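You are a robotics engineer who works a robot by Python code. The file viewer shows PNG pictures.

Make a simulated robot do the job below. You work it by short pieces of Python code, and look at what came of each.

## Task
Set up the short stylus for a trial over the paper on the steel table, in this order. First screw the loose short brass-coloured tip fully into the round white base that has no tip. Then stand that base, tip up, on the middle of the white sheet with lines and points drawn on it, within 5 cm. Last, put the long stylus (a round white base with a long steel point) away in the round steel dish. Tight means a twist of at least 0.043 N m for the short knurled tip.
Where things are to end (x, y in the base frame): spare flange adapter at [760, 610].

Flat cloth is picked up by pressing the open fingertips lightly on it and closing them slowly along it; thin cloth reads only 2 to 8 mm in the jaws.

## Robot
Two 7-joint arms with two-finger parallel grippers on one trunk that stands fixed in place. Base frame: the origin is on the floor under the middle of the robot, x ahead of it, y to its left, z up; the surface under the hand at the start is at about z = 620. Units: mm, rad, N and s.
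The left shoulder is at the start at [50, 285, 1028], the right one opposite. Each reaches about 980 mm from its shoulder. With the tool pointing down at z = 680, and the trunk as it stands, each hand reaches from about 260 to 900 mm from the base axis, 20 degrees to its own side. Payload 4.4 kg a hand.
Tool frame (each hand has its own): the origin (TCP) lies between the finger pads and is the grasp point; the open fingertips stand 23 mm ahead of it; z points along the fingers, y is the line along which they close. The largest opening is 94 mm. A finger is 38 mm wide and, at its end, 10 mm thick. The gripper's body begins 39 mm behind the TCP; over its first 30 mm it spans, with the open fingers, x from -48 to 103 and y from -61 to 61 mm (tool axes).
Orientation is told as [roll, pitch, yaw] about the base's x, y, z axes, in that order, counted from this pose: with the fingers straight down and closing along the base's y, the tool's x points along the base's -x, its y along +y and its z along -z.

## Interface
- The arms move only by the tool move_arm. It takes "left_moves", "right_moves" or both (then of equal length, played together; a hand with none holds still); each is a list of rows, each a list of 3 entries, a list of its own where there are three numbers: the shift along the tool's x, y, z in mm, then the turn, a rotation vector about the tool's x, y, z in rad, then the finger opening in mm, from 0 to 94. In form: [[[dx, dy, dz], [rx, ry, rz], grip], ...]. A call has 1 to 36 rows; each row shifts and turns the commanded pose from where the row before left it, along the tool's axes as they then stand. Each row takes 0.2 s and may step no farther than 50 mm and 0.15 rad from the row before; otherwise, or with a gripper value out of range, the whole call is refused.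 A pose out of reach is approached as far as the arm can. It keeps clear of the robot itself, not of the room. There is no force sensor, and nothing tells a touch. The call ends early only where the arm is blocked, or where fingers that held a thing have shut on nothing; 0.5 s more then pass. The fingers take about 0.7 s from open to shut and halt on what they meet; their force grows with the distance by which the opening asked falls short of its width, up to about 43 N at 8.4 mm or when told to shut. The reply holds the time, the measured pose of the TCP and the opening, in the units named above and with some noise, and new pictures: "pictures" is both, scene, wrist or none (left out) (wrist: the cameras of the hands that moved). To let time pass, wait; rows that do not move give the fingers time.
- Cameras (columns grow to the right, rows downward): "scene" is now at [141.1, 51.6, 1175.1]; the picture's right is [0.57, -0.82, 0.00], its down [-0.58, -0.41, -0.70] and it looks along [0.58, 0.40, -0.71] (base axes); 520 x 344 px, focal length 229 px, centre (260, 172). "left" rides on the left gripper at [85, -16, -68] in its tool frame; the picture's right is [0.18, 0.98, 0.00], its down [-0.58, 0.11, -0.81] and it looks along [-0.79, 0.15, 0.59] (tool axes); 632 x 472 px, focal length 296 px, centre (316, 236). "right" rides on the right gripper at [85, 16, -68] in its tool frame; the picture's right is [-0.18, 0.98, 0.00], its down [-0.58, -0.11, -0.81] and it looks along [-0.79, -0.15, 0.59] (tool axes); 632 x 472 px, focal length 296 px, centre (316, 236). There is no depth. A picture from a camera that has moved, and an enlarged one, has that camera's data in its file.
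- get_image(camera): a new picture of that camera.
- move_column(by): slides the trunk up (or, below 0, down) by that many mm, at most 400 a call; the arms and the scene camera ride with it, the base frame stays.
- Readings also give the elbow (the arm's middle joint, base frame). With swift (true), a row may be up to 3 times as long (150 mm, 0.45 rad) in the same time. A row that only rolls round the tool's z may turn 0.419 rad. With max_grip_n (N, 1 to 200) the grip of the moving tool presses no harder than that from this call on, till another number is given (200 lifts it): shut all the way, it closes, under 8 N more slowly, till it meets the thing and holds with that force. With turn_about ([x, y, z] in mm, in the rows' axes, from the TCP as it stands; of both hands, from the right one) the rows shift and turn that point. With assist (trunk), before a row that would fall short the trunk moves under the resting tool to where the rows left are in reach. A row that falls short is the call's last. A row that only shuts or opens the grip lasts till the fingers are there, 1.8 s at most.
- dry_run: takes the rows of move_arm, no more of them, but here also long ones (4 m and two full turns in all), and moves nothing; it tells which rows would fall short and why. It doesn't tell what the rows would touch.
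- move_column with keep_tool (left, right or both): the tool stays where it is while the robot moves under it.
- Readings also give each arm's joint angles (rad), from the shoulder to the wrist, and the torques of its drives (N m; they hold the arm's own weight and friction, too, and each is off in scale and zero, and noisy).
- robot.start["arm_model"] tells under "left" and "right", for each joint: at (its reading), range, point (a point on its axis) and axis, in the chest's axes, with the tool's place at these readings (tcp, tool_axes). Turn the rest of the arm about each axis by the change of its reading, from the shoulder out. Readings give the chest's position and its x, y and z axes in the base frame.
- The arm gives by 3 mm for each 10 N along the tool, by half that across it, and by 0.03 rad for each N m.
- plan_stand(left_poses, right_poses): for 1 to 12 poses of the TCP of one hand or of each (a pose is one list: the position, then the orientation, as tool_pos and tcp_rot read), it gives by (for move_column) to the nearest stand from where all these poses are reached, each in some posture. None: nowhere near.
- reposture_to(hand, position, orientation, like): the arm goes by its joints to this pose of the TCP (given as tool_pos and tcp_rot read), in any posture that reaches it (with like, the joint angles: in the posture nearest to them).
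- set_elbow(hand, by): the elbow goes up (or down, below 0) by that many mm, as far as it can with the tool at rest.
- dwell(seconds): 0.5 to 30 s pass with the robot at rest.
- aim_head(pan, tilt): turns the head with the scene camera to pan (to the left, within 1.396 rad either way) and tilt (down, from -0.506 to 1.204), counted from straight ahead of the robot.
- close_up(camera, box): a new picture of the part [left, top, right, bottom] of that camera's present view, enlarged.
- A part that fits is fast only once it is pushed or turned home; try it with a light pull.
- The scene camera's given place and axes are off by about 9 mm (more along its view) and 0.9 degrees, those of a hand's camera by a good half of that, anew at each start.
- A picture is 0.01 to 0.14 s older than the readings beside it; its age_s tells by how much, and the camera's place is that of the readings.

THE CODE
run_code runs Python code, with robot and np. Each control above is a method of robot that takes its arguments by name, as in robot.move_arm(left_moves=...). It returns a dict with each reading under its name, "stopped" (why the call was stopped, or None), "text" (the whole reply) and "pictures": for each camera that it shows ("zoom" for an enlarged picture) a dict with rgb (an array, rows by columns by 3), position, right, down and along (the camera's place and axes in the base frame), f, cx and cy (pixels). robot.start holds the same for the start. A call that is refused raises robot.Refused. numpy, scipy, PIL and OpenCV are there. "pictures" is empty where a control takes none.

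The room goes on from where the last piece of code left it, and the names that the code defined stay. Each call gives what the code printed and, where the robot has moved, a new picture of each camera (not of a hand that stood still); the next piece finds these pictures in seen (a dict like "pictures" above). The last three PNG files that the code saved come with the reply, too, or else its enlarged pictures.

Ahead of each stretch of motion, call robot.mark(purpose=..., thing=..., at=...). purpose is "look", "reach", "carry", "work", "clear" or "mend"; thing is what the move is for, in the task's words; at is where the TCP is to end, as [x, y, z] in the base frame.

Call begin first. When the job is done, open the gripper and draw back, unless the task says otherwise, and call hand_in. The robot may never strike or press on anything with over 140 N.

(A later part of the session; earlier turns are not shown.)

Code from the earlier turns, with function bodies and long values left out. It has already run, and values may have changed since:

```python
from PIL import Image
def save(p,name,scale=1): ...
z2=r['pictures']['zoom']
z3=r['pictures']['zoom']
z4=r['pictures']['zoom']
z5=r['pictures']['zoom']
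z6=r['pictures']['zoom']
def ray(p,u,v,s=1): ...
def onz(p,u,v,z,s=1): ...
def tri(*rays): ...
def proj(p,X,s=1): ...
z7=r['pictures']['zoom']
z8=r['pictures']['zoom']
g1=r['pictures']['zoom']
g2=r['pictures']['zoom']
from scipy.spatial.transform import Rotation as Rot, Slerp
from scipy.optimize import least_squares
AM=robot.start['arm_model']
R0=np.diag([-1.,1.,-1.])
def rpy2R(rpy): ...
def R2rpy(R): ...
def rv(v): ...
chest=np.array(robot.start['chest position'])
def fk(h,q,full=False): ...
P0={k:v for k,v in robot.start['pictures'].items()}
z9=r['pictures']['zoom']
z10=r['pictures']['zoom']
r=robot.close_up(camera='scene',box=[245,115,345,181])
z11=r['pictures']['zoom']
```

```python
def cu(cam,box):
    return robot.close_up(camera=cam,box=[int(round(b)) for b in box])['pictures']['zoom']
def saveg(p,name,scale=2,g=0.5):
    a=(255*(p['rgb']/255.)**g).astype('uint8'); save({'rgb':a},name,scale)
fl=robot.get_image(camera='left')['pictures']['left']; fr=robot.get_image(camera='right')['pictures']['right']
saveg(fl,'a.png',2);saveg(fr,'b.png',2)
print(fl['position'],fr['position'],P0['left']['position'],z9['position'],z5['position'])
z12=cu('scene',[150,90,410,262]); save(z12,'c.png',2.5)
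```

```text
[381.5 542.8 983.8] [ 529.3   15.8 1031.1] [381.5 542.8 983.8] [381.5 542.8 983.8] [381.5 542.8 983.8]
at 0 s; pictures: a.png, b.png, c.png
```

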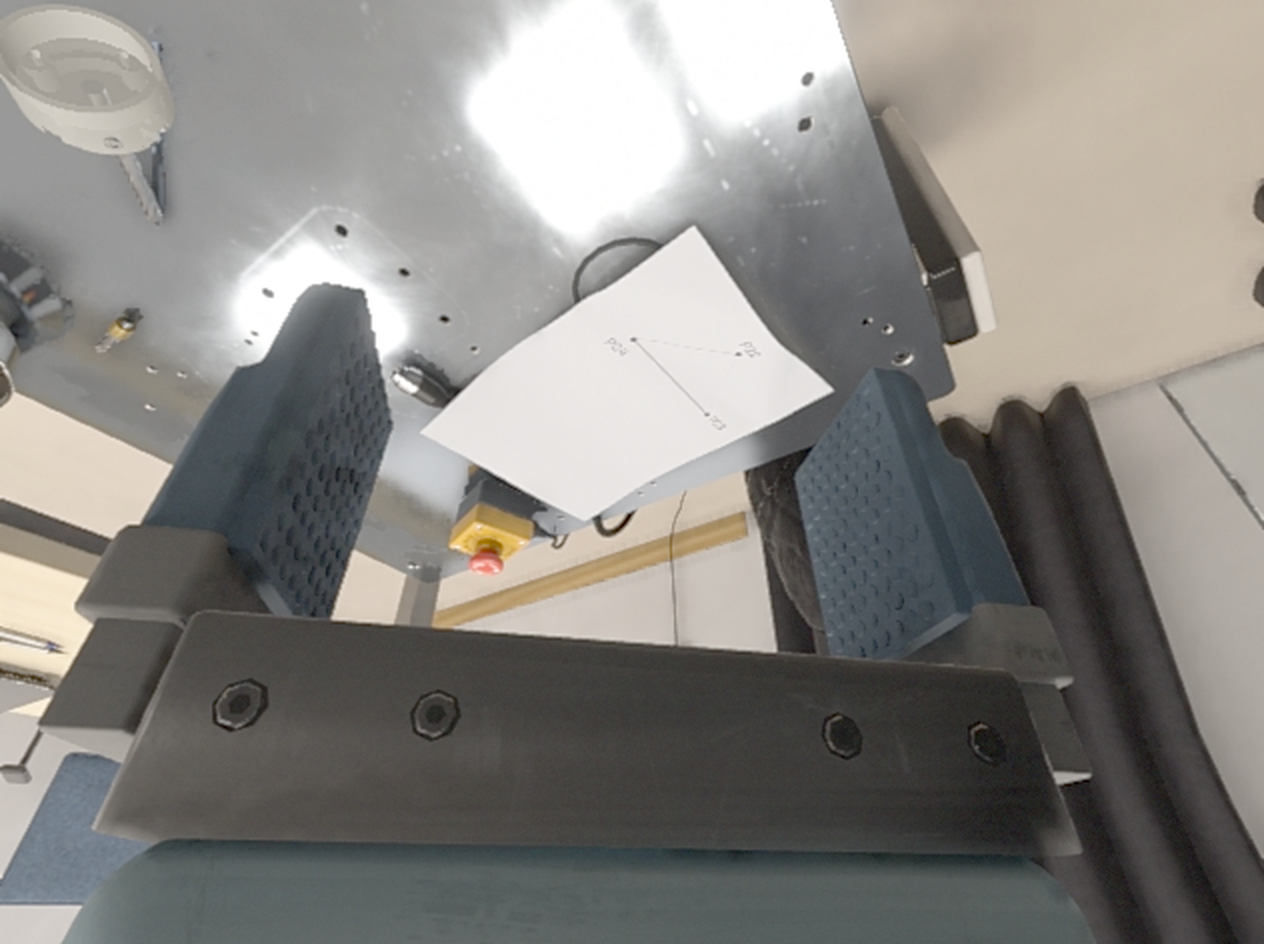

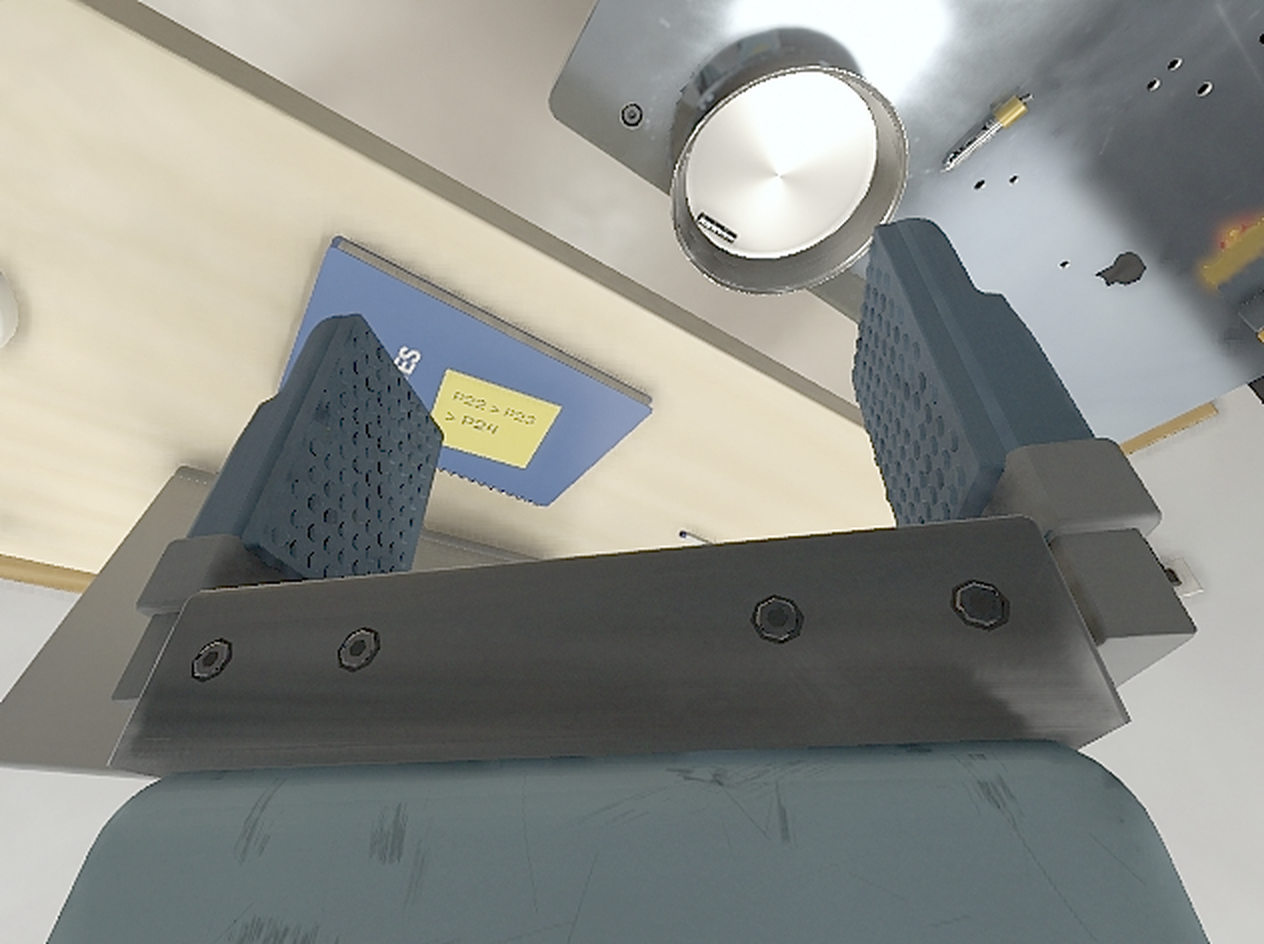

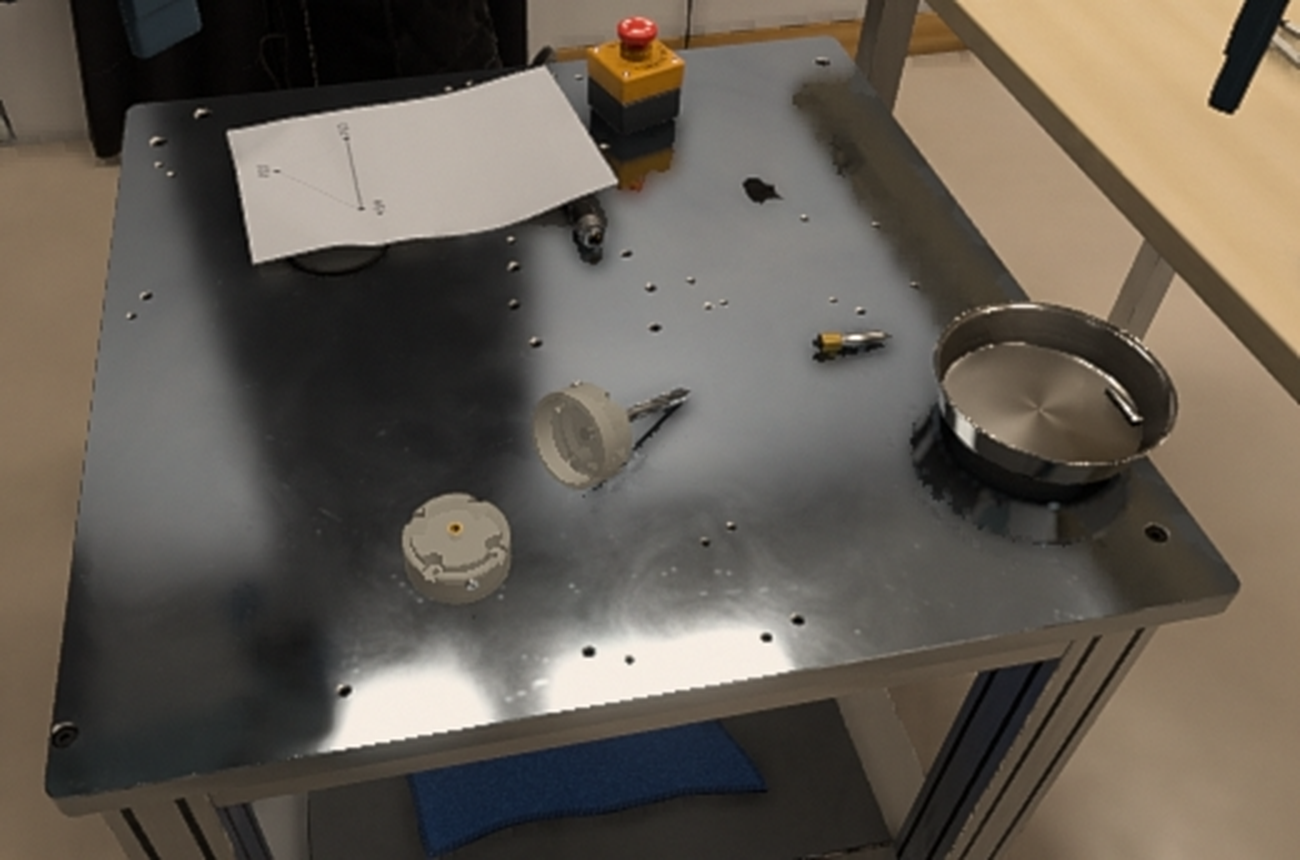

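```python
def camR(p):
    M=np.array([p['right'],p['down'],p['along']],float).T
    U,_,V=np.linalg.svd(M); return U@V
MOUNT={}
for h,sg in (('left',-1),('right',1)):
    Rt=rpy2R(robot.start[h+'_tcp_rot']); Pt=np.array(robot.start[h+'_tool_pos'])
    MOUNT[h]=(Rt.T@(P0[h]['position']-Pt), Rt.T@camR(P0[h])); print(MOUNT[h])
VIEWS={}; OBS=[]; TOBS=[]
def addview(name,cam,p): VIEWS[name]=(cam,np.array(p['position'],float),camR(p))
def nrm(p,u,v,s): return np.array([(u/s-p['cx'])/p['f'],(v/s-p['cy'])/p['f']])
def addobs(view,p,s,d,sig=1.2):
    for k,(u,v) in d.items(): OBS.append((view,k,nrm(p,u,v,s),max(sig/s/p['f'],0.0004)))
addview('s0','scene',P0['scene']);addview('l0','left',P0['left']);addview('r0','right',P0['right'])
addobs('s0',z11,2.5,dict(h1=(158,568),h2=(102,469),h3=(103,370),h4=(96,301),h5=(468,527),h6=(457,424),h7=(394,335),h8=(563,405),h9=(608,472),h10=(648,462),h11=(931,454),h12=(1002,485),h13=(857,243),h14=(1043,261),h15=(1144,417),hst=(800,191),tipP=(1085,550),tipS=(883,567),longP=(559,691)))
addobs('l0',z9,2,dict(h1=(794,133),h2=(958,243),h3=(1064,365),h4=(1141,443),h5=(601,296),h9=(566,403),h10=(550,425),h11=(374,508),h12=(297,495),h15=(292,595),tipS=(233,370),longP=(316,122)))
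addobs('r0',z10,2,dict(h9=(972,209),h10=(900,278),h8=(1068,292),h11=(442,591),h12=(333,606),h13=(611,867),hst=(708,902),tipP=(205,567),tipS=(498,313)))
addobs('s0',z12,2.5,dict(hcA=(1156,533),hcB=(822,61),hk1=(131,316),hk2=(146,296),hk3=(157,141)))
addobs('r0',z8,2,dict(hcA=(102,302),dishC=(566,490)))
addobs('s0',z3,1,dict(dishC=(330,196)))
addobs('l0',fl,2,dict(hcB=(414,566),hk1=(808,78),hk2=(805,124),hk3=(903,358)))
addobs('s0',z4,2,dict(p1=(149,543),p2=(100,295),p3=(700,172),p4=(837,391),P24=(353,440),P22=(194,370),P23=(325,307)))
addobs('l0',z5,2,dict(p1=(812,110),p2=(1148,509),p3=(549,825),p4=(149,611),P24=(665,386),P22=(918,422),P23=(843,568)))
def addt(cam,p,s,d,sig):
    for k,(u,v) in d.items(): TOBS.append((cam,k,nrm(p,u,v,s),sig/s/p['f']))
addt('left',fl,2,{'s2-':(240,704),'s1-':(435,714),'s1+':(842,736),'s2+':(986,742),'r-':(95,828),'r+':(1082,853)},1.5)
addt('right',fr,2,{'s2-':(211,660),'s1-':(358,649),'s1+':(777,619),'s2+':(980,604),'r-':(106,770),'r+':(1130,720)},1.5)
addt('left',fl,2,{'fn-':(364,291),'ff-':(393,425),'fn+':(873,370),'ff+':(796,478)},3)
addt('right',fr,2,{'fn-':(358,315),'ff-':(444,433),'fn+':(877,227),'ff+':(852,378)},3)
CAL={}; LM={}; VD={}
def ba(verbose=True):
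    global ZT,GP
    cams=['scene','left','right']; vs=list(VIEWS); names=sorted({o[1] for o in OBS})
    x0=[np.zeros(18),np.zeros(6*len(vs)),[620.],[25,-48,26,48,25,55,-62,18]]
    for n in names:
        if n in LM: x0.append(LM[n])
        else:
            o=[o for o in OBS if o[1]==n][0]; c,P,R=VIEWS[o[0]]; d=R@np.r_[o[2],1]; x0.append(P+d*(625-P[2])/d[2])
    x0=np.concatenate(x0); k0=18+6*len(vs)
    def f(x,det=False):
        res=[];dd=[]
        C={c:x[6*i:6*i+6] for i,c in enumerate(cams)}; V={v:x[18+6*i:24+6*i] for i,v in enumerate(vs)}
        zt=x[k0]; g=x[k0+1:k0+9]; L={n:x[k0+9+3*i:k0+12+3*i] for i,n in enumerate(names)}
        res+=list(C['scene']/np.array([6,6,10,.01,.01,.01]))
        for c in cams[1:]: res+=list(C[c]/np.array([3.5,3.5,6,.006,.006,.006]))
        for v in vs: res+=list(V[v]/np.array([.4,.4,.4,.0015,.0015,.0015]))
        res.append((zt-620)/8)
        for n in names:
            if n[0]=='h': res.append((L[n][2]-zt)/0.2)
        PV={}
        for v in vs:
            c,P,R=VIEWS[v]; e=C[c]+V[v]; PV[v]=(P+R@e[:3],R@rv(e[3:]))
        for v,n,uv,sg in OBS:
            P,R=PV[v]; q=R.T@(L[n]-P); e=(q[:2]/q[2]-uv)/sg; res+=list(e); dd.append((v,n,e))
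        for c,n,uv,sg in TOBS:
            s=1 if n[-1]=='+' else -1
            X={'s1':[g[0],s*g[2],g[1]],'s2':[g[0],s*g[3],g[1]],'r':[g[4],s*g[5],g[6]],'fn':[g[7],s*47.2,22.5],'ff':[-g[7],s*47.2,22.5]}[n[:-1]]
            P,R=MOUNT[c]; P=P+R@C[c][:3]; R=R@rv(C[c][3:]); q=R.T@(np.array(X)-P); e=(q[:2]/q[2]-uv)/sg; res+=list(e); dd.append((c,n,e))
        if det: return C,V,zt,g,L,dd
        return np.array(res)
    s=least_squares(f,x0,x_scale='jac',loss='soft_l1',f_scale=2)
    C,V,ZT,GP,L,dd=f(s.x,True); CAL.update(C);LM.update(L);VD.update(V)
    cov=np.linalg.pinv(s.jac.T@s.jac); sd=np.sqrt(np.diag(cov))
    if verbose:
        print('cost',s.cost,'zt',ZT,'+-',sd[k0],'g',GP)
        for i,c in enumerate(cams): print(c,C[c],sd[6*i:6*i+6])
        for d in dd:
            if np.abs(d[2]).max()>2: print(d)
    return {n:sd[k0+9+3*i:k0+12+3*i] for i,n in enumerate(names)}
sd=ba()
for n in LM: print(n,LM[n],sd[n])
```

```text
(array([ 86.044, -14.573, -68.715]), array([[ 0.183, -0.582, -0.793],
       [ 0.983,  0.11 ,  0.147],
       [ 0.002, -0.806,  0.592]]))
(array([ 85.532,  16.532, -68.002]), array([[-0.184, -0.583, -0.792],
       [ 0.983, -0.108, -0.149],
       [ 0.001, -0.805,  0.593]]))
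cost 16.779397639434656 zt 619.7191691803988 +- 1.3994490572868115 g [ 26.604 -47.436  21.01   38.282  26.3    45.569 -57.46   17.967]
scene [-0.626  4.248 -3.749 -0.009  0.01   0.011] [2.186 1.929 1.338 0.003 0.003 0.002]
left [ 1.387 -6.519  1.889  0.002  0.003 -0.007] [0.294 0.431 0.572 0.003 0.002 0.002]
right [ 2.215  4.027  4.072  0.003 -0.004  0.006] [0.35  0.447 0.568 0.003 0.002 0.002]
P22 [669.457 682.326 635.408] [1.864 1.549 1.997]
P23 [756.183 685.181 620.45 ] [2.319 1.716 2.087]
P24 [680.716 602.761 623.737] [1.68  1.168 1.779]
dishC [752.725  76.183 632.99 ] [2.015 0.892 2.607]
h1 [631.136 397.014 619.698] [1.282 0.71  1.401]
h10 [746.457 306.243 619.72 ] [1.688 0.799 1.399]
h11 [794.707 240.157 619.757] [1.873 0.836 1.413]
h12 [793.75  218.098 619.68 ] [1.878 0.833 1.414]
h13 [875.395 301.813 619.716] [2.278 1.067 1.419]
h14 [899.068 250.331 619.719] [2.473 1.076 1.414]
h15 [844.959 196.092 619.784] [2.152 0.944 1.423]
h2 [656.386 433.895 619.712] [1.347 0.761 1.405]
h3 [692.895 459.441 619.733] [1.468 0.842 1.408]
h4 [718.896 480.615 619.701] [1.566 0.918 1.41 ]
h5 [693.564 334.855 619.684] [1.502 0.757 1.404]
h6 [730.409 360.122 619.719] [1.682 0.889 1.414]
h7 [755.576 396.927 619.719] [1.78  0.98  1.414]
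h8 [755.204 338.902 619.722] [1.748 0.885 1.411]
h9 [736.299 313.612 619.701] [1.657 0.79  1.397]
hcA [702.407 -15.467 619.722] [1.567 0.994 1.412]
hcB [1114.701  396.793  619.717] [3.938 1.788 1.415]
hk1 [488.341 659.687 619.724] [1.052 1.184 1.414]
hk2 [510.212 667.899 619.724] [1.112 1.243 1.415]
hk3 [660.203 820.239 619.721] [1.805 2.14  1.415]
hst [890.574 328.941 619.728] [2.361 1.152 1.42 ]
longP [650.164 281.335 620.959] [1.471 0.742 1.42 ]
p1 [577.931 621.834 627.123] [1.297 1.091 1.8  ]
p2 [708.319 784.041 616.887] [2.657 2.555 2.651]
p3 [941.84  600.249 630.354] [2.9   1.642 1.973]
p4 [805.588 436.558 641.907] [1.911 0.979 1.559]
tipP [777.429 187.444 623.093] [1.839 0.888 1.646]
tipS [734.521 229.165 627.609] [1.641 0.776 1.366]
at 0 s; pictures: none, as the robot has not moved
```

```python
chest=np.array([0,0,1028.])
for h,sg in (('left',-1),('right',1)):
    M=np.array([[-sg*0.184,0.983,0],[-0.5825,-sg*0.109,-0.8055],[-0.792,-sg*0.148,0.5925]]).T
    U,_,V=np.linalg.svd(M); MOUNT[h]=(np.array([85.3,sg*16,-68.]),U@V)
sd=ba()
def cc(p,cam,view=None):
    e=CAL[cam]+(VD[view] if view else 0); R=camR(p); q=dict(p); q['position']=np.array(p['position'])+R@e[:3]; R=R@rv(e[3:])
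    q['right'],q['down'],q['along']=R.T; return q
c6=cc(z6,'right','r0')
pts={'point':(372,783,623),'cone0':(455,722,624),'colF':(718,478,626),'colB':(850,368,627),'stud':(899,328,627.5),'c1':(684,432,626),'c2':(753,526,626),'c3':(813,322,627),'c4':(887,415,627),'s1':(882,308,627.5),'s2':(914,348,627.5),'sh1':(694,457,626),'sh2':(737,512,626)}
T={k:onz(c6,v[0],v[1],v[2],2) for k,v in pts.items()}
for k in T: print(k,T[k],np.linalg.norm(T[k]-T['stud']))
print('dia',np.linalg.norm(T['c1']-T['c2']),np.linalg.norm(T['c3']-T['c4']),np.linalg.norm(T['s1']-T['s2']),np.linalg.norm(T['sh1']-T['sh2']))
from PIL import ImageDraw
def circ(C,ax,r,n=48):
    ax=np.array(ax,float);ax/=np.linalg.norm(ax); a=np.cross(ax,[0.3,0.5,0.81]);a/=np.linalg.norm(a);b=np.cross(ax,a)
    t=np.linspace(0,2*np.pi,n+1); return np.array(C)+r*(np.outer(np.cos(t),a)+np.outer(np.sin(t),b))
def overlay(p,curves,name,s=2,g=1):
    im=Image.fromarray((255*(p['rgb']/255.)**g).astype('uint8')); im=im.resize((int(im.width*s),int(im.height*s)),Image.LANCZOS); d=ImageDraw.Draw(im)
    for c in curves:
        c=np.atleast_2d(c); uv=[tuple(proj(p,X,s)) for X in c]
        if len(uv)==1:
            u,v=uv[0]; d.line([(u-6,v),(u+6,v)],fill=(255,0,0)); d.line([(u,v-6),(u,v+6)],fill=(255,0,0))
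        else: d.line(uv,fill=(0,255,0))
    im.save(name)
c2=cc(z2,'scene','s0')
for H in (26,28,30,32,34):
    B=onz(c2,364,594,620+H,2.5); print(H,B,np.linalg.norm((onz(c2,362,792,620,2.5)-B)[:2]),np.linalg.norm((onz(c2,226,630,620+H-7,2.5)-B)[:2]),np.linalg.norm((onz(c2,508,615,620+H-7,2.5)-B)[:2]))
B=onz(c2,364,594,652,2.5)
overlay(c2,[circ([B[0],B[1],620],[0,0,1],35),circ([B[0],B[1],645],[0,0,1],35),circ(B,[0,0,1],30)],'a.png',2.5)
c8=cc(z8,'right','r0'); c3=cc(z3,'scene','s0')
rim8=[(650,150),(860,203),(973,430),(880,668),(540,865),(300,760),(224,560),(300,345),(450,205)]
rim3=[(310,81),(400,103),(476,195),(440,243),(350,252),(260,215),(217,145),(245,97)]
def f(x):
    return [np.linalg.norm(onz(c8,u,v,x[2],2)[:2]-x[:2])-x[3] for u,v in rim8]+[np.linalg.norm(onz(c3,u,v,x[2],1)[:2]-x[:2])-x[3] for u,v in rim3]
s=least_squares(f,[750,76,660,80]); print('dish',s.x,s.fun); DISH=s.x
print('paper mid',np.mean([LM[k] for k in ('p1','p2','p3','p4')],0))
cs=cc(P0['scene'],'scene','s0'); cr=cc(fr,'right','r0')
print('desk notebook corner',tri(ray(cs,414,140),ray(cr,652,408,2)),tri(ray(cs,468,197),ray(cr,333,245,2)))
```

```text
cost 16.935635641919895 zt 619.6588049001027 +- 1.3976004400742852 g [ 26.603 -47.499  20.973  38.215  26.26   45.507 -57.502  17.948]
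scene [-0.837  3.69  -4.627 -0.009  0.009  0.011] [2.182 1.932 1.335 0.003 0.003 0.002]
left [ 2.853 -5.982  1.109  0.004  0.002 -0.007] [0.296 0.434 0.575 0.003 0.002 0.002]
right [ 2.601  3.93   3.853  0.004 -0.003  0.005] [0.349 0.451 0.571 0.003 0.002 0.002]
point [776.727 188.272 623.   ] 59.87885123294493
cone0 [770.509 195.676 624.   ] 50.21835656420409
colF [747.002 216.54  626.   ] 18.762136012287773
colB [737.444 226.496 627.   ] 4.92619591499289
stud [734.035 230.016 627.5  ] 0.0
c1 [741.345 211.56  626.   ] 19.90726929730181
c2 [753.016 221.791 626.   ] 20.741625816854036
c3 [731.956 221.233 627.   ] 9.039151038944482
c4 [743.145 231.894 627.   ] 9.315734897927479
s1 [731.654 227.628 627.5  ] 3.372124097097216
s2 [736.396 232.217 627.5  ] 3.2279390114046453
sh1 [744.232 213.355 626.   ] 19.59192872684454
sh2 [751.129 219.626 626.   ] 20.060819366319336
dia 15.520095903254719 15.454680402488595 6.598966109468635 9.321866197467976
26 [448.889 329.423 646.   ] 35.435631599277734 31.6471059707992 32.240594274114336
28 [447.707 328.364 648.   ] 33.86350585043099 31.528863633003816 32.11736321866419
30 [446.525 327.305 650.   ] 32.292829393869944 31.410634976599955 31.99414529529737
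32 [445.343 326.246 652.   ] 30.723824504413134 31.292420156660405 31.870940656325637
34 [444.161 325.187 654.   ] 29.156761038073746 31.174219330591566 31.747749456408624
dish [751.678  76.838 662.002  74.51 ] [-1.03  -0.578 -0.119 -1.779  0.854 -2.399 -0.118  0.318  0.49   1.019
  0.878  0.659 -0.087  0.316  1.287  0.109  0.18 ]
paper mid [757.618 611.827 628.937]
desk notebook corner (array([823.61 , -24.1  , 762.983]), [0.41, 0.41]) (array([ 678.974, -167.593,  753.273]), [1.24, 1.24])
at 0 s; pictures: a.png
```

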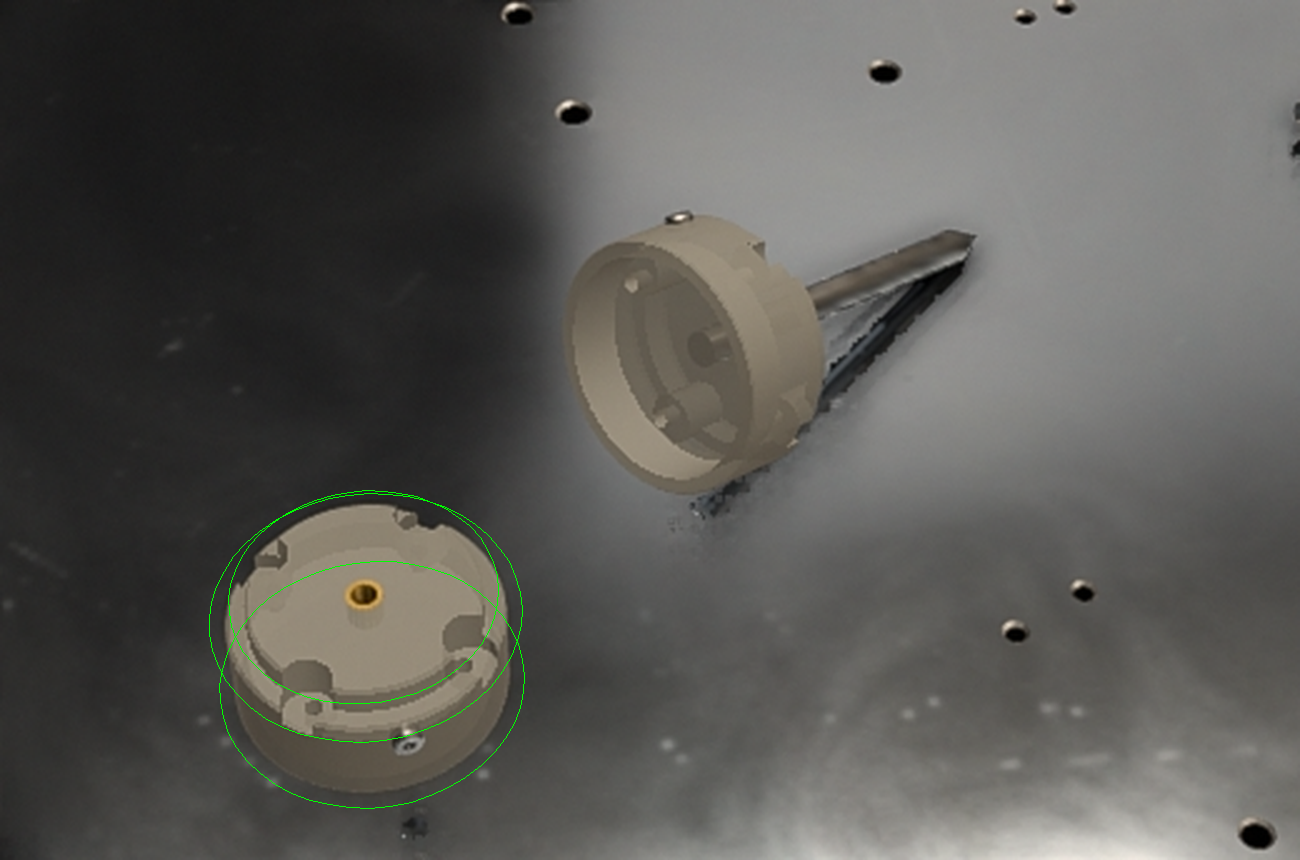

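```python
def ik(h,P,R,q0,w=0.5):
    rg=np.array(AM[h]['range']); q0=np.clip(np.array(q0,float),rg[:,0]+1e-3,rg[:,1]-1e-3)
    def f(q):
        p,r=fk(h,q); return np.r_[p-P,300*Rot.from_matrix(r@R.T).as_rotvec(),w*(q-q0)]
    s=least_squares(f,q0,bounds=(rg[:,0],rg[:,1])); return s.x,np.linalg.norm(s.fun[:6])
def frame(z,x):
    z=np.array(z,float);z/=np.linalg.norm(z);x=np.array(x,float);x=x-z*(x@z);x/=np.linalg.norm(x); return np.array([x,np.cross(z,x),z]).T
def Ryaw(y): return rpy2R([0,0,y])
CMD={'left':[np.array([467.5,558.5,915.3]),Ryaw(0.0009),94.],'right':[np.array([614.5,-0.3,963.5]),Ryaw(0),94.]}
Q={h:np.array(robot.start[h+'_joint angles']) for h in CMD}
def torows(h,poses,start=None):
    P,R=(start or CMD[h])[:2]; rows=[]
    for p,r,g in poses:
        rows.append([(R.T@(p-P)).tolist(),Rot.from_matrix(R.T@r).as_rotvec().tolist(),float(g)]);P,R=p,r
    return rows
def bez(pts,t):
    pts=[np.array(p,float) for p in pts]
    while len(pts)>1: pts=[a*(1-t)+b*t for a,b in zip(pts,pts[1:])]
    return pts[0]
def ease(t): return 0.35*t+0.65*(3*t*t-2*t**3)
def path(h,P,R=None,g=None,via=(),n=None,start=None,vmax=42,wmax=0.135,rt=(0,1),gt=(0,1)):
    Ps,Rs,gs=start or CMD[h]; R=Rs if R is None else R; g=gs if g is None else g
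    w=Rot.from_matrix(Rs.T@R).as_rotvec()
    def mk(n):
        out=[]
        for i in range(1,n+1):
            t=i/n; tr=ease(np.clip((t-rt[0])/(rt[1]-rt[0]),0,1)); tg=np.clip((t-gt[0])/(gt[1]-gt[0]),0,1)
            out.append((bez([Ps,*via,P],ease(t)),Rs@rv(w*tr),gs+(g-gs)*tg))
        return out
    if n: return mk(n)
    for n in range(1,200):
        o=mk(n); rows=torows(h,o,(Ps,Rs))
        if max(np.linalg.norm(r[0]) for r in rows)<=vmax and max(np.linalg.norm(r[1]) for r in rows)<=wmax: return o
def simq(h,poses,q=None):
    q=Q[h] if q is None else q; em=0
    for p,r,g in poses:
        q,e=ik(h,p,r,q); em=max(em,e)
    return q,em
LOG=[]
def go(left=None,right=None,quiet=False,**kw):
    global last
    a={}
    if left and right:
        n=max(len(left),len(right)); left=left+[left[-1]]*(n-len(left)); right=right+[right[-1]]*(n-len(right))
    if left: a['left_moves']=torows('left',left)
    if right: a['right_moves']=torows('right',right)
    last=r=robot.move_arm(**a,**kw)
    for h,ps in (('left',left),('right',right)):
        Q[h]=np.array(r[h+'_joint angles'])
        if ps:
            CMD[h]=list(ps[-1])
            if not quiet: print(h,'t',r['t'],'pos',r[h+'_tool_pos'],'err',np.array(r[h+'_tool_pos'])-CMD[h][0],Rot.from_matrix(rpy2R(r[h+'_tcp_rot'])@CMD[h][1].T).as_rotvec(),'grip',r[h+'_gripper_width'],'\n   q',Q[h],'tau',r[h+'_joint torques'],'elbow',r[h+'_elbow'],'chest',r['chest position'])
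    LOG.append(({k:v for k,v in r.items() if k!='pictures'},{h:list(CMD[h]) for h in CMD}))
    if r['stopped']: print('STOPPED',r['text'])
    return r
aT=T['point']-T['stud']; aT[2]=0; aT/=np.linalg.norm(aT); yawT=np.arctan2(aT[1],aT[0]); print(yawT)
Pg=T['stud']+4*aT; Pg[2]=644.5
p1=path('left',Pg,Ryaw(yawT),40,via=[Pg+[0,0,200]]); ql,e=simq('left',p1); print(len(p1),ql,e)
print(robot.dry_run(left_moves=torows('left',p1)))
print('desk edge',onz(cs,316,64,750),onz(cs,420,175,750),onz(cs,519,275,750))
print('table',[onz(cc(z12,'scene'),u,v,620,2.5) for u,v in [(45,795),(1245,592),(838,36),(127,104)]])
for yaw in np.arange(-3,3.2,0.75):
    q0=np.array([1.4,0.0,-1.4,1.0,-1.5,1.5,0]); 
    best=min([ik('right',np.array([446,327,700.]),Ryaw(yaw),np.r_[q0[:6],a]) for a in (-2,0,2)],key=lambda s:s[1]+np.linalg.norm(s[0][:6]-q0[:6]))
    print(yaw,best)
```

```text
-0.7741696856113353
19 [ 0.981  0.37  -0.995  1.079  0.939 -1.577 -0.228] 0.00041687204283833405
{'stopped': None, 'text': 'every row is in reach', 'every row is in reach': '', 'pictures': {}}
desk edge [1219.142  462.257  750.   ] [696.902 -63.751 750.   ] [ 524.453 -250.748  750.   ]
table [array([209.597, 411.553, 620.   ]), array([686.209, -68.59 , 620.   ]), array([1166.7  ,  405.396,  620.   ]), array([685.733, 890.749, 620.   ])]
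-3.0 (array([ 1.173, -0.401, -1.571,  1.102, -1.97 ,  1.5  ,  1.367]), np.float64(28.18868143908454))
-2.25 (array([ 1.173, -0.401, -1.571,  1.102, -1.97 ,  1.5  ,  0.617]), np.float64(28.188681547718435))
-1.5 (array([ 1.173, -0.401, -1.571,  1.102, -1.97 ,  1.5  , -0.133]), np.float64(28.18868171315376))
-0.75 (array([ 1.173, -0.401, -1.571,  1.102, -1.97 ,  1.5  , -0.883]), np.float64(28.188681359299075))
0.0 (array([ 1.173, -0.401, -1.571,  1.102, -1.97 ,  1.5  , -1.633]), np.float64(28.18868164937658))
0.75 (array([ 1.173, -0.401, -1.571,  1.102, -1.97 ,  1.5  , -2.383]), np.float64(28.188681736219447))
1.5 (array([ 1.303, -0.401, -1.722,  1.15 , -1.81 ,  1.384, -3.002]), np.float64(36.97172770950385))
2.25 (array([ 1.173, -0.401, -1.571,  1.102, -1.97 ,  1.5  ,  2.4  ]), np.float64(28.188681344345163))
3.0 (array([ 1.173, -0.401, -1.571,  1.102, -1.97 ,  1.5  ,  1.65 ]), np.float64(28.18868156411088))
at 0 s; pictures: scene
```

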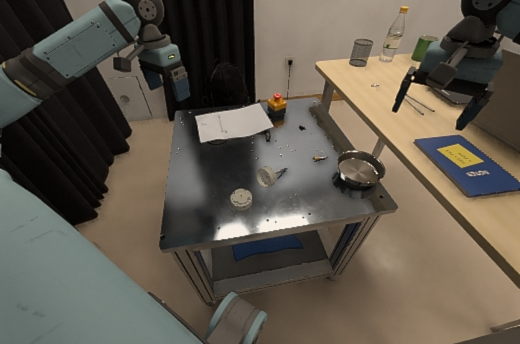

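```python
tilt=np.radians(5.5)
Pg=T['stud']+44*aT; Pg[2]=643.7
RL=Ryaw(yawT)
for yawH,H in [(yawT,[540,200,850]),(-0.5,[540,200,850]),(-0.3,[540,220,850]),(yawT,[560,240,850])]:
    H=np.array(H,float); RH=Ryaw(yawH); a0=-RH[:,0]; a=a0*np.cos(tilt)+np.array([0,0,-1])*np.sin(tilt); zR=RH[:,1]
    s44=H+RH@[0,0,19.2]; stud=s44-44*a
    R1=frame(zR,-a); P1=stud-13*zR
    R2=frame(zR,[0,0,-1]); P2=H+[0,0,-53]-13*zR
    pl=path('left',Pg,RL,30,via=[Pg+[0,0,200]]); pl2=path('left',H,RH,8,start=pl[-1]); ql,e=simq('left',pl+pl2)
    pr=path('right',P1,R1,30,via=[P1-100*zR]); qr,e1=simq('right',pr); pr2=path('right',P2,R2,14,start=pr[-1]); qr2,e2=simq('right',pr2,qr)
    print(yawH,H,'\n L',ql,round(e,1),'\n R',qr,round(e1,1),len(pr),fk('right',qr,True)[2][3],'\n R2',qr2,round(e2,1))
    print(robot.dry_run(left_moves=torows('left',[(H,RH,8),(H,RH,8),(H,RH,30),(H,RH,30),(H,RH,8)]),right_moves=torows('right',[(P1-60*zR,R1,30),(P1,R1,30),(P1+[0,0,-40],R1,14),(P2,R2,14),(P2,R2,14)]))['text'])
pb=path('left',np.array([446,327,705.]),Ryaw(2.0),8,start=pl2[-1]); qb,e=simq('left',pb,ql); print(qb,e,fk('left',qb,True)[2][3])
pp=path('left',np.array([758,611,682.]),Ryaw(0),8,start=pb[-1]); qp,e=simq('left',pp,qb); print(qp,e)
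print(robot.plan_stand(left_poses=[[758,611,682,0,0,0],[446,327,680,0,0,2.0],[*Pg,0,0,yawT],[752,77,670,0,0,-0.7]])['text'])
```

```text
-0.7741696856113353 [540. 200. 850.] 
 L [ 1.003  0.615 -0.896  1.937  1.224 -2.007  0.313] 0.0 
 R [ 0.083 -0.401 -0.66   1.767 -2.862  0.533 -1.975] 28.9 18 [  97.447 -109.684  648.828] 
 R2 [ 0.453 -0.015 -0.887  1.708 -2.862  0.44  -3.002] 55.0
right hand would fall short: row 4, 5 (row 4: joint 2, 3, 7 at its end (1 is at the shoulder); short by 13.0 mm and 0.506 rad; another posture of the arm reaches the last pose; with assist the robot looks for a place from which the rows are in reach)
-0.5 [540. 200. 850.] 
 L [ 1.003  0.615 -0.896  1.937  1.224 -2.007  0.587] 0.0 
 R [ 0.508 -0.016 -0.991  1.789 -2.862  0.486 -1.309] 0.0 17 [ 263.739 -261.741  666.707] 
 R2 [ 0.603  0.087 -1.065  1.695 -2.862  0.333 -2.844] 0.0
right hand would fall short: row 4, 5 (row 4: joint 3, 7 at its end (1 is at the shoulder); short by 10.0 mm and 0.384 rad; another posture of the arm reaches the last pose; with assist the robot looks for a place from which the rows are in reach)
-0.3 [540. 220. 850.] 
 L [ 0.985  0.653 -0.869  1.947  1.227 -2.007  0.753] 0.0 
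 R [ 0.718  0.078 -1.148  1.727 -2.517  0.338 -1.382] 0.0 16 [ 332.631 -299.63   717.093] 
 R2 [ 0.903  0.159 -1.355  1.602 -2.862  0.113 -2.511] 0.0
every row is in reach
-0.7741696856113353 [560. 240. 850.] 
 L [ 0.979  0.664 -0.838  1.892  1.207 -2.007  0.201] 0.0 
 R [ 0.201 -0.401 -0.691  1.629 -2.862  0.465 -1.893] 33.8 18 [ 141.184 -109.24   657.12 ] 
 R2 [ 0.515 -0.096 -0.904  1.569 -2.862  0.398 -3.002] 57.6
right hand would fall short: row 4, 5 (row 4: joint 2, 7 at its end (1 is at the shoulder); short by 13.0 mm and 0.576 rad; another posture of the arm reaches the last pose; with assist the robot looks for a place from which the rows are in reach)
[ 0.24   0.678 -0.345  2.139  0.805 -2.007  2.665] 0.00012737702168168514 [147.185 543.037 710.563]
[ 1.105  0.608 -0.743  0.541  0.92  -1.504 -0.206] 0.0005050333634903728
by: None
at 0 s; pictures: scene
```

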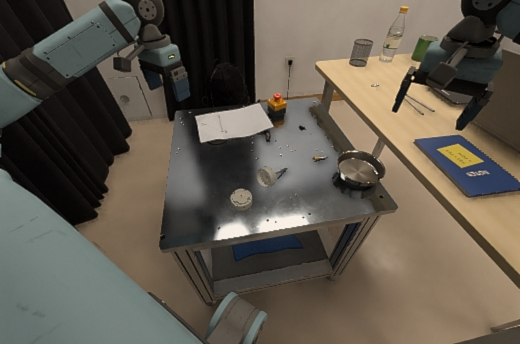

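```python
for p in [[758,611,682,0,0,0],[758,611,700,0,0,0],[446,327,680,0,0,2.0],[446,327,680,0,0,0],[*Pg,0,0,yawT],[752,77,670,0,0,-0.7]]:
    print(np.array(p),robot.plan_stand(left_poses=[p])['text'],'|',robot.dry_run(left_moves=torows('left',[(np.array(p[:3],float),rpy2R(p[3:]),20)]))['text'])
def ikm(h,P,R,q0):
    rg=np.array(AM[h]['range']); q0=np.clip(np.array(q0,float),rg[:,0]+1e-3,rg[:,1]-1e-3)
    def f(q):
        p,r=fk(h,q); m=np.minimum(q-rg[:,0],rg[:,1]-q)
        return np.r_[p-P,300*Rot.from_matrix(r@R.T).as_rotvec(),0.5*(q-q0),3*np.maximum(0,0.4-m)]
    s=least_squares(f,q0,bounds=(rg[:,0],rg[:,1])); return s.x,np.linalg.norm(s.fun[:6])
def hand_poses(H,RH):
    a=-RH[:,0]*np.cos(tilt)+RH[:,2]*np.sin(tilt); zR=RH[:,1]
    stud=H+RH@[0,0,19.2]-44*a
    return (stud-13*zR,frame(zR,-a)),(H+RH@[0,0,53]-13*zR,frame(zR,RH[:,2]))
for yawH in (-0.3,0,0.3):
  for beta in (0.3,0.6):
    H=np.array([540,200,860.]); RH=rpy2R([-beta,0,yawH]); (P1,R1),(P2,R2)=hand_poses(H,RH); zR=RH[:,1]
    ql,e=ikm('left',H,RH,Q['left']); qr,e1=ikm('right',P1,R1,Q['right']); qr2,e2=ikm('right',P2,R2,qr-np.r_[np.zeros(6),1.5])
    print(yawH,beta,RH[:,2],'\n L',ql,round(e,1),'\n R',qr,round(e1,1),fk('right',qr,True)[2][3],'\n R2',qr2,round(e2,1),fk('right',qr2,True)[2][3])
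    print(robot.dry_run(left_moves=torows('left',[(H,RH,8),(H,RH,8),(H,RH,30),(H,RH,30),(H,RH,8)]),right_moves=torows('right',[(P1-60*zR,R1,30),(P1,R1,30),(P1+40*RH[:,2],R1,14),(P2,R2,14),(P2,R2,14)]))['text'])
```

```text
[758 611 682   0   0   0] by: None | every row is in reach
[758 611 700   0   0   0] by: None | every row is in reach
[446. 327. 680.   0.   0.   2.] by: 0.0 | every row is in reach
[446 327 680   0   0   0] by: 0.0 | every row is in reach
[765.495 199.254 643.7     0.      0.     -0.774] by: -100.0 | every row is in reach
[752.   77.  670.    0.    0.   -0.7] by: -100.0 | every row is in reach
-0.3 0.3 [-0.087 -0.282 -0.955] 
 L [ 1.124  0.765 -1.035  1.912  1.556 -1.666  0.769] 0.0 
 R [ 0.722  0.057 -1.032  1.819 -2.433  0.798 -1.45 ] 0.0 [ 335.563 -291.894  719.514] 
 R2 [ 1.123  0.251 -1.479  1.736 -2.482  0.39  -2.637] 0.0 [ 422.037 -369.889  851.535]
every row is in reach
-0.3 0.6 [-0.167 -0.539 -0.825] 
 L [ 0.894  0.723 -0.754  1.873  1.663 -1.639  0.681] 0.0 
 R [ 0.976  0.084 -1.178  1.8   -2.324  1.023 -1.25 ] 0.0 [ 402.176 -301.966  798.998] 
 R2 [ 1.387  0.237 -1.645  1.76  -2.18   0.576 -2.638] 0.0 [ 455.678 -364.067  950.986]
every row is in reach
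0 0.3 [ 0.    -0.296 -0.955] 
 L [ 1.058  0.761 -0.958  1.956  1.459 -1.658  1.068] 0.0 
 R [ 0.899  0.163 -1.138  1.736 -1.816  0.691 -1.868] 0.0 [ 381.934 -335.359  774.936] 
 R2 [ 1.638  0.15  -2.065  1.603 -2.181 -0.231 -2.53 ] 0.0 [ 467.569 -330.213 1046.713]
right hand would fall short: row 4, 5 (row 4: joint 7 at its end (1 is at the shoulder); short by 18.0 mm and 0.681 rad; another posture of the arm reaches the last pose; with assist the robot looks for a place from which the rows are in reach)
0 0.6 [ 0.    -0.565 -0.825] 
 L [ 0.769  0.682 -0.601  1.957  1.479 -1.623  0.957] 0.0 
 R [ 1.068  0.15  -1.22   1.731 -1.883  0.923 -1.659] 0.0 [ 419.599 -329.086  832.525] 
 R2 [ 1.805  0.11  -2.128  1.706 -1.571  0.04  -3.002] 29.7 [ 460.314 -314.245 1114.86 ]
right hand would fall short: row 4, 5 (row 4: joint 7 at its end (1 is at the shoulder); short by 11.0 mm and 0.401 rad; another posture of the arm reaches the last pose; with assist the robot looks for a place from which the rows are in reach)
0.3 0.3 [ 0.087 -0.282 -0.955] 
 L [ 1.017  0.757 -0.916  1.998  1.359 -1.655  1.372] 0.0 
 R [ 0.896  0.125 -1.048  1.598 -1.406  0.95  -2.328] 0.0 [ 383.279 -320.033  774.12 ] 
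 R2 [ 1.735  0.029 -2.234  1.419 -2.494 -0.645 -2.195] 0.0 [ 466.562 -281.422 1084.755]
right hand would fall short: row 4, 5 (row 4: joint 7 at its end (1 is at the shoulder); short by 28.0 mm and 1.082 rad; another posture of the arm reaches the last pose; with assist the robot looks for a place from which the rows are in reach)
0.3 0.6 [ 0.167 -0.539 -0.825] 
 L [ 0.686  0.641 -0.512  2.038  1.282 -1.617  1.232] 0.0 
 R [ 1.083  0.14  -1.182  1.611 -1.523  1.049 -2.114] 0.0 [ 423.141 -325.45   838.561] 
 R2 [ 1.946 -0.074 -2.39   1.458 -2.574 -0.592 -1.983] 0.0 [ 444.127 -240.389 1167.397]
right hand would fall short: row 4, 5 (row 4: joint 7 at its end (1 is at the shoulder); short by 24.0 mm and 0.89 rad; another posture of the arm reaches the last pose; with assist the robot looks for a place from which the rows are in reach)
at 0 s; pictures: scene
```

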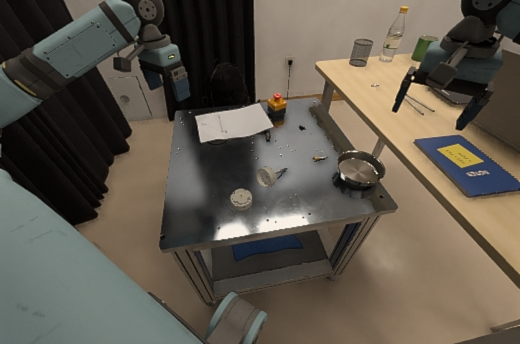

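```python
robot.mark(purpose='reach',thing='short brass-coloured tip',at=Pg.round(1).tolist())
Ppre=Pg+[0,0,45]
r=go(left=path('left',Ppre,RL,36,via=[Pg+[-20,20,190]]))
l1=robot.get_image(camera='left')['pictures']['left']; save(l1,'a.png',2)
def cuat(cam,X,w,p=None):
    p=p or robot.get_image(camera=cam)['pictures'][cam]
    u,v=proj(cc(p,cam),X); Hh,W=p['rgb'].shape[:2]; h=w*Hh/W
    u=np.clip(u,w/2,W-w/2); v=np.clip(v,h/2,Hh-h/2)
    return cu(cam,[u-w/2,v-h/2,u+w/2,v+h/2])
l1z=cuat('left',T['colF'],220); save(l1z,'b.png',2)
s1z=cuat('scene',Pg+[0,0,15],87); saveg(s1z,'c.png',2.5,0.7)
print({k:proj(cc(l1,'left'),LM[k],2) for k in ('h11','h12','h15','tipP','tipS','dishC','h14','hcA')})
```

```text
left t 4.4 pos [766.1, 198.6, 687.3] err [ 0.605 -0.654 -1.4  ] [ 0.001 -0.002  0.   ] grip 36.1 
   q [ 1.171  0.335 -1.227  0.981  1.145 -1.525 -0.183] tau [31.63, -0.75, 10.57, 3.72, -0.24, -0.27, -0.04] elbow [424.3, 406.5, 876.9] chest [0.7, 0.7, 1027.9]
{'h11': array([825.262, 263.29 ]), 'h12': array([743.92 , 299.936]), 'h15': array([748.083, 431.985]), 'tipP': array([615.929, 317.71 ]), 'tipS': array([668.722,  80.247]), 'dishC': array([281.775, 440.844]), 'h14': array([946.981, 459.239]), 'hcA': array([  2.776, 425.987])}
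at 4 s; pictures: scene, left, a.png, b.png, c.png
```

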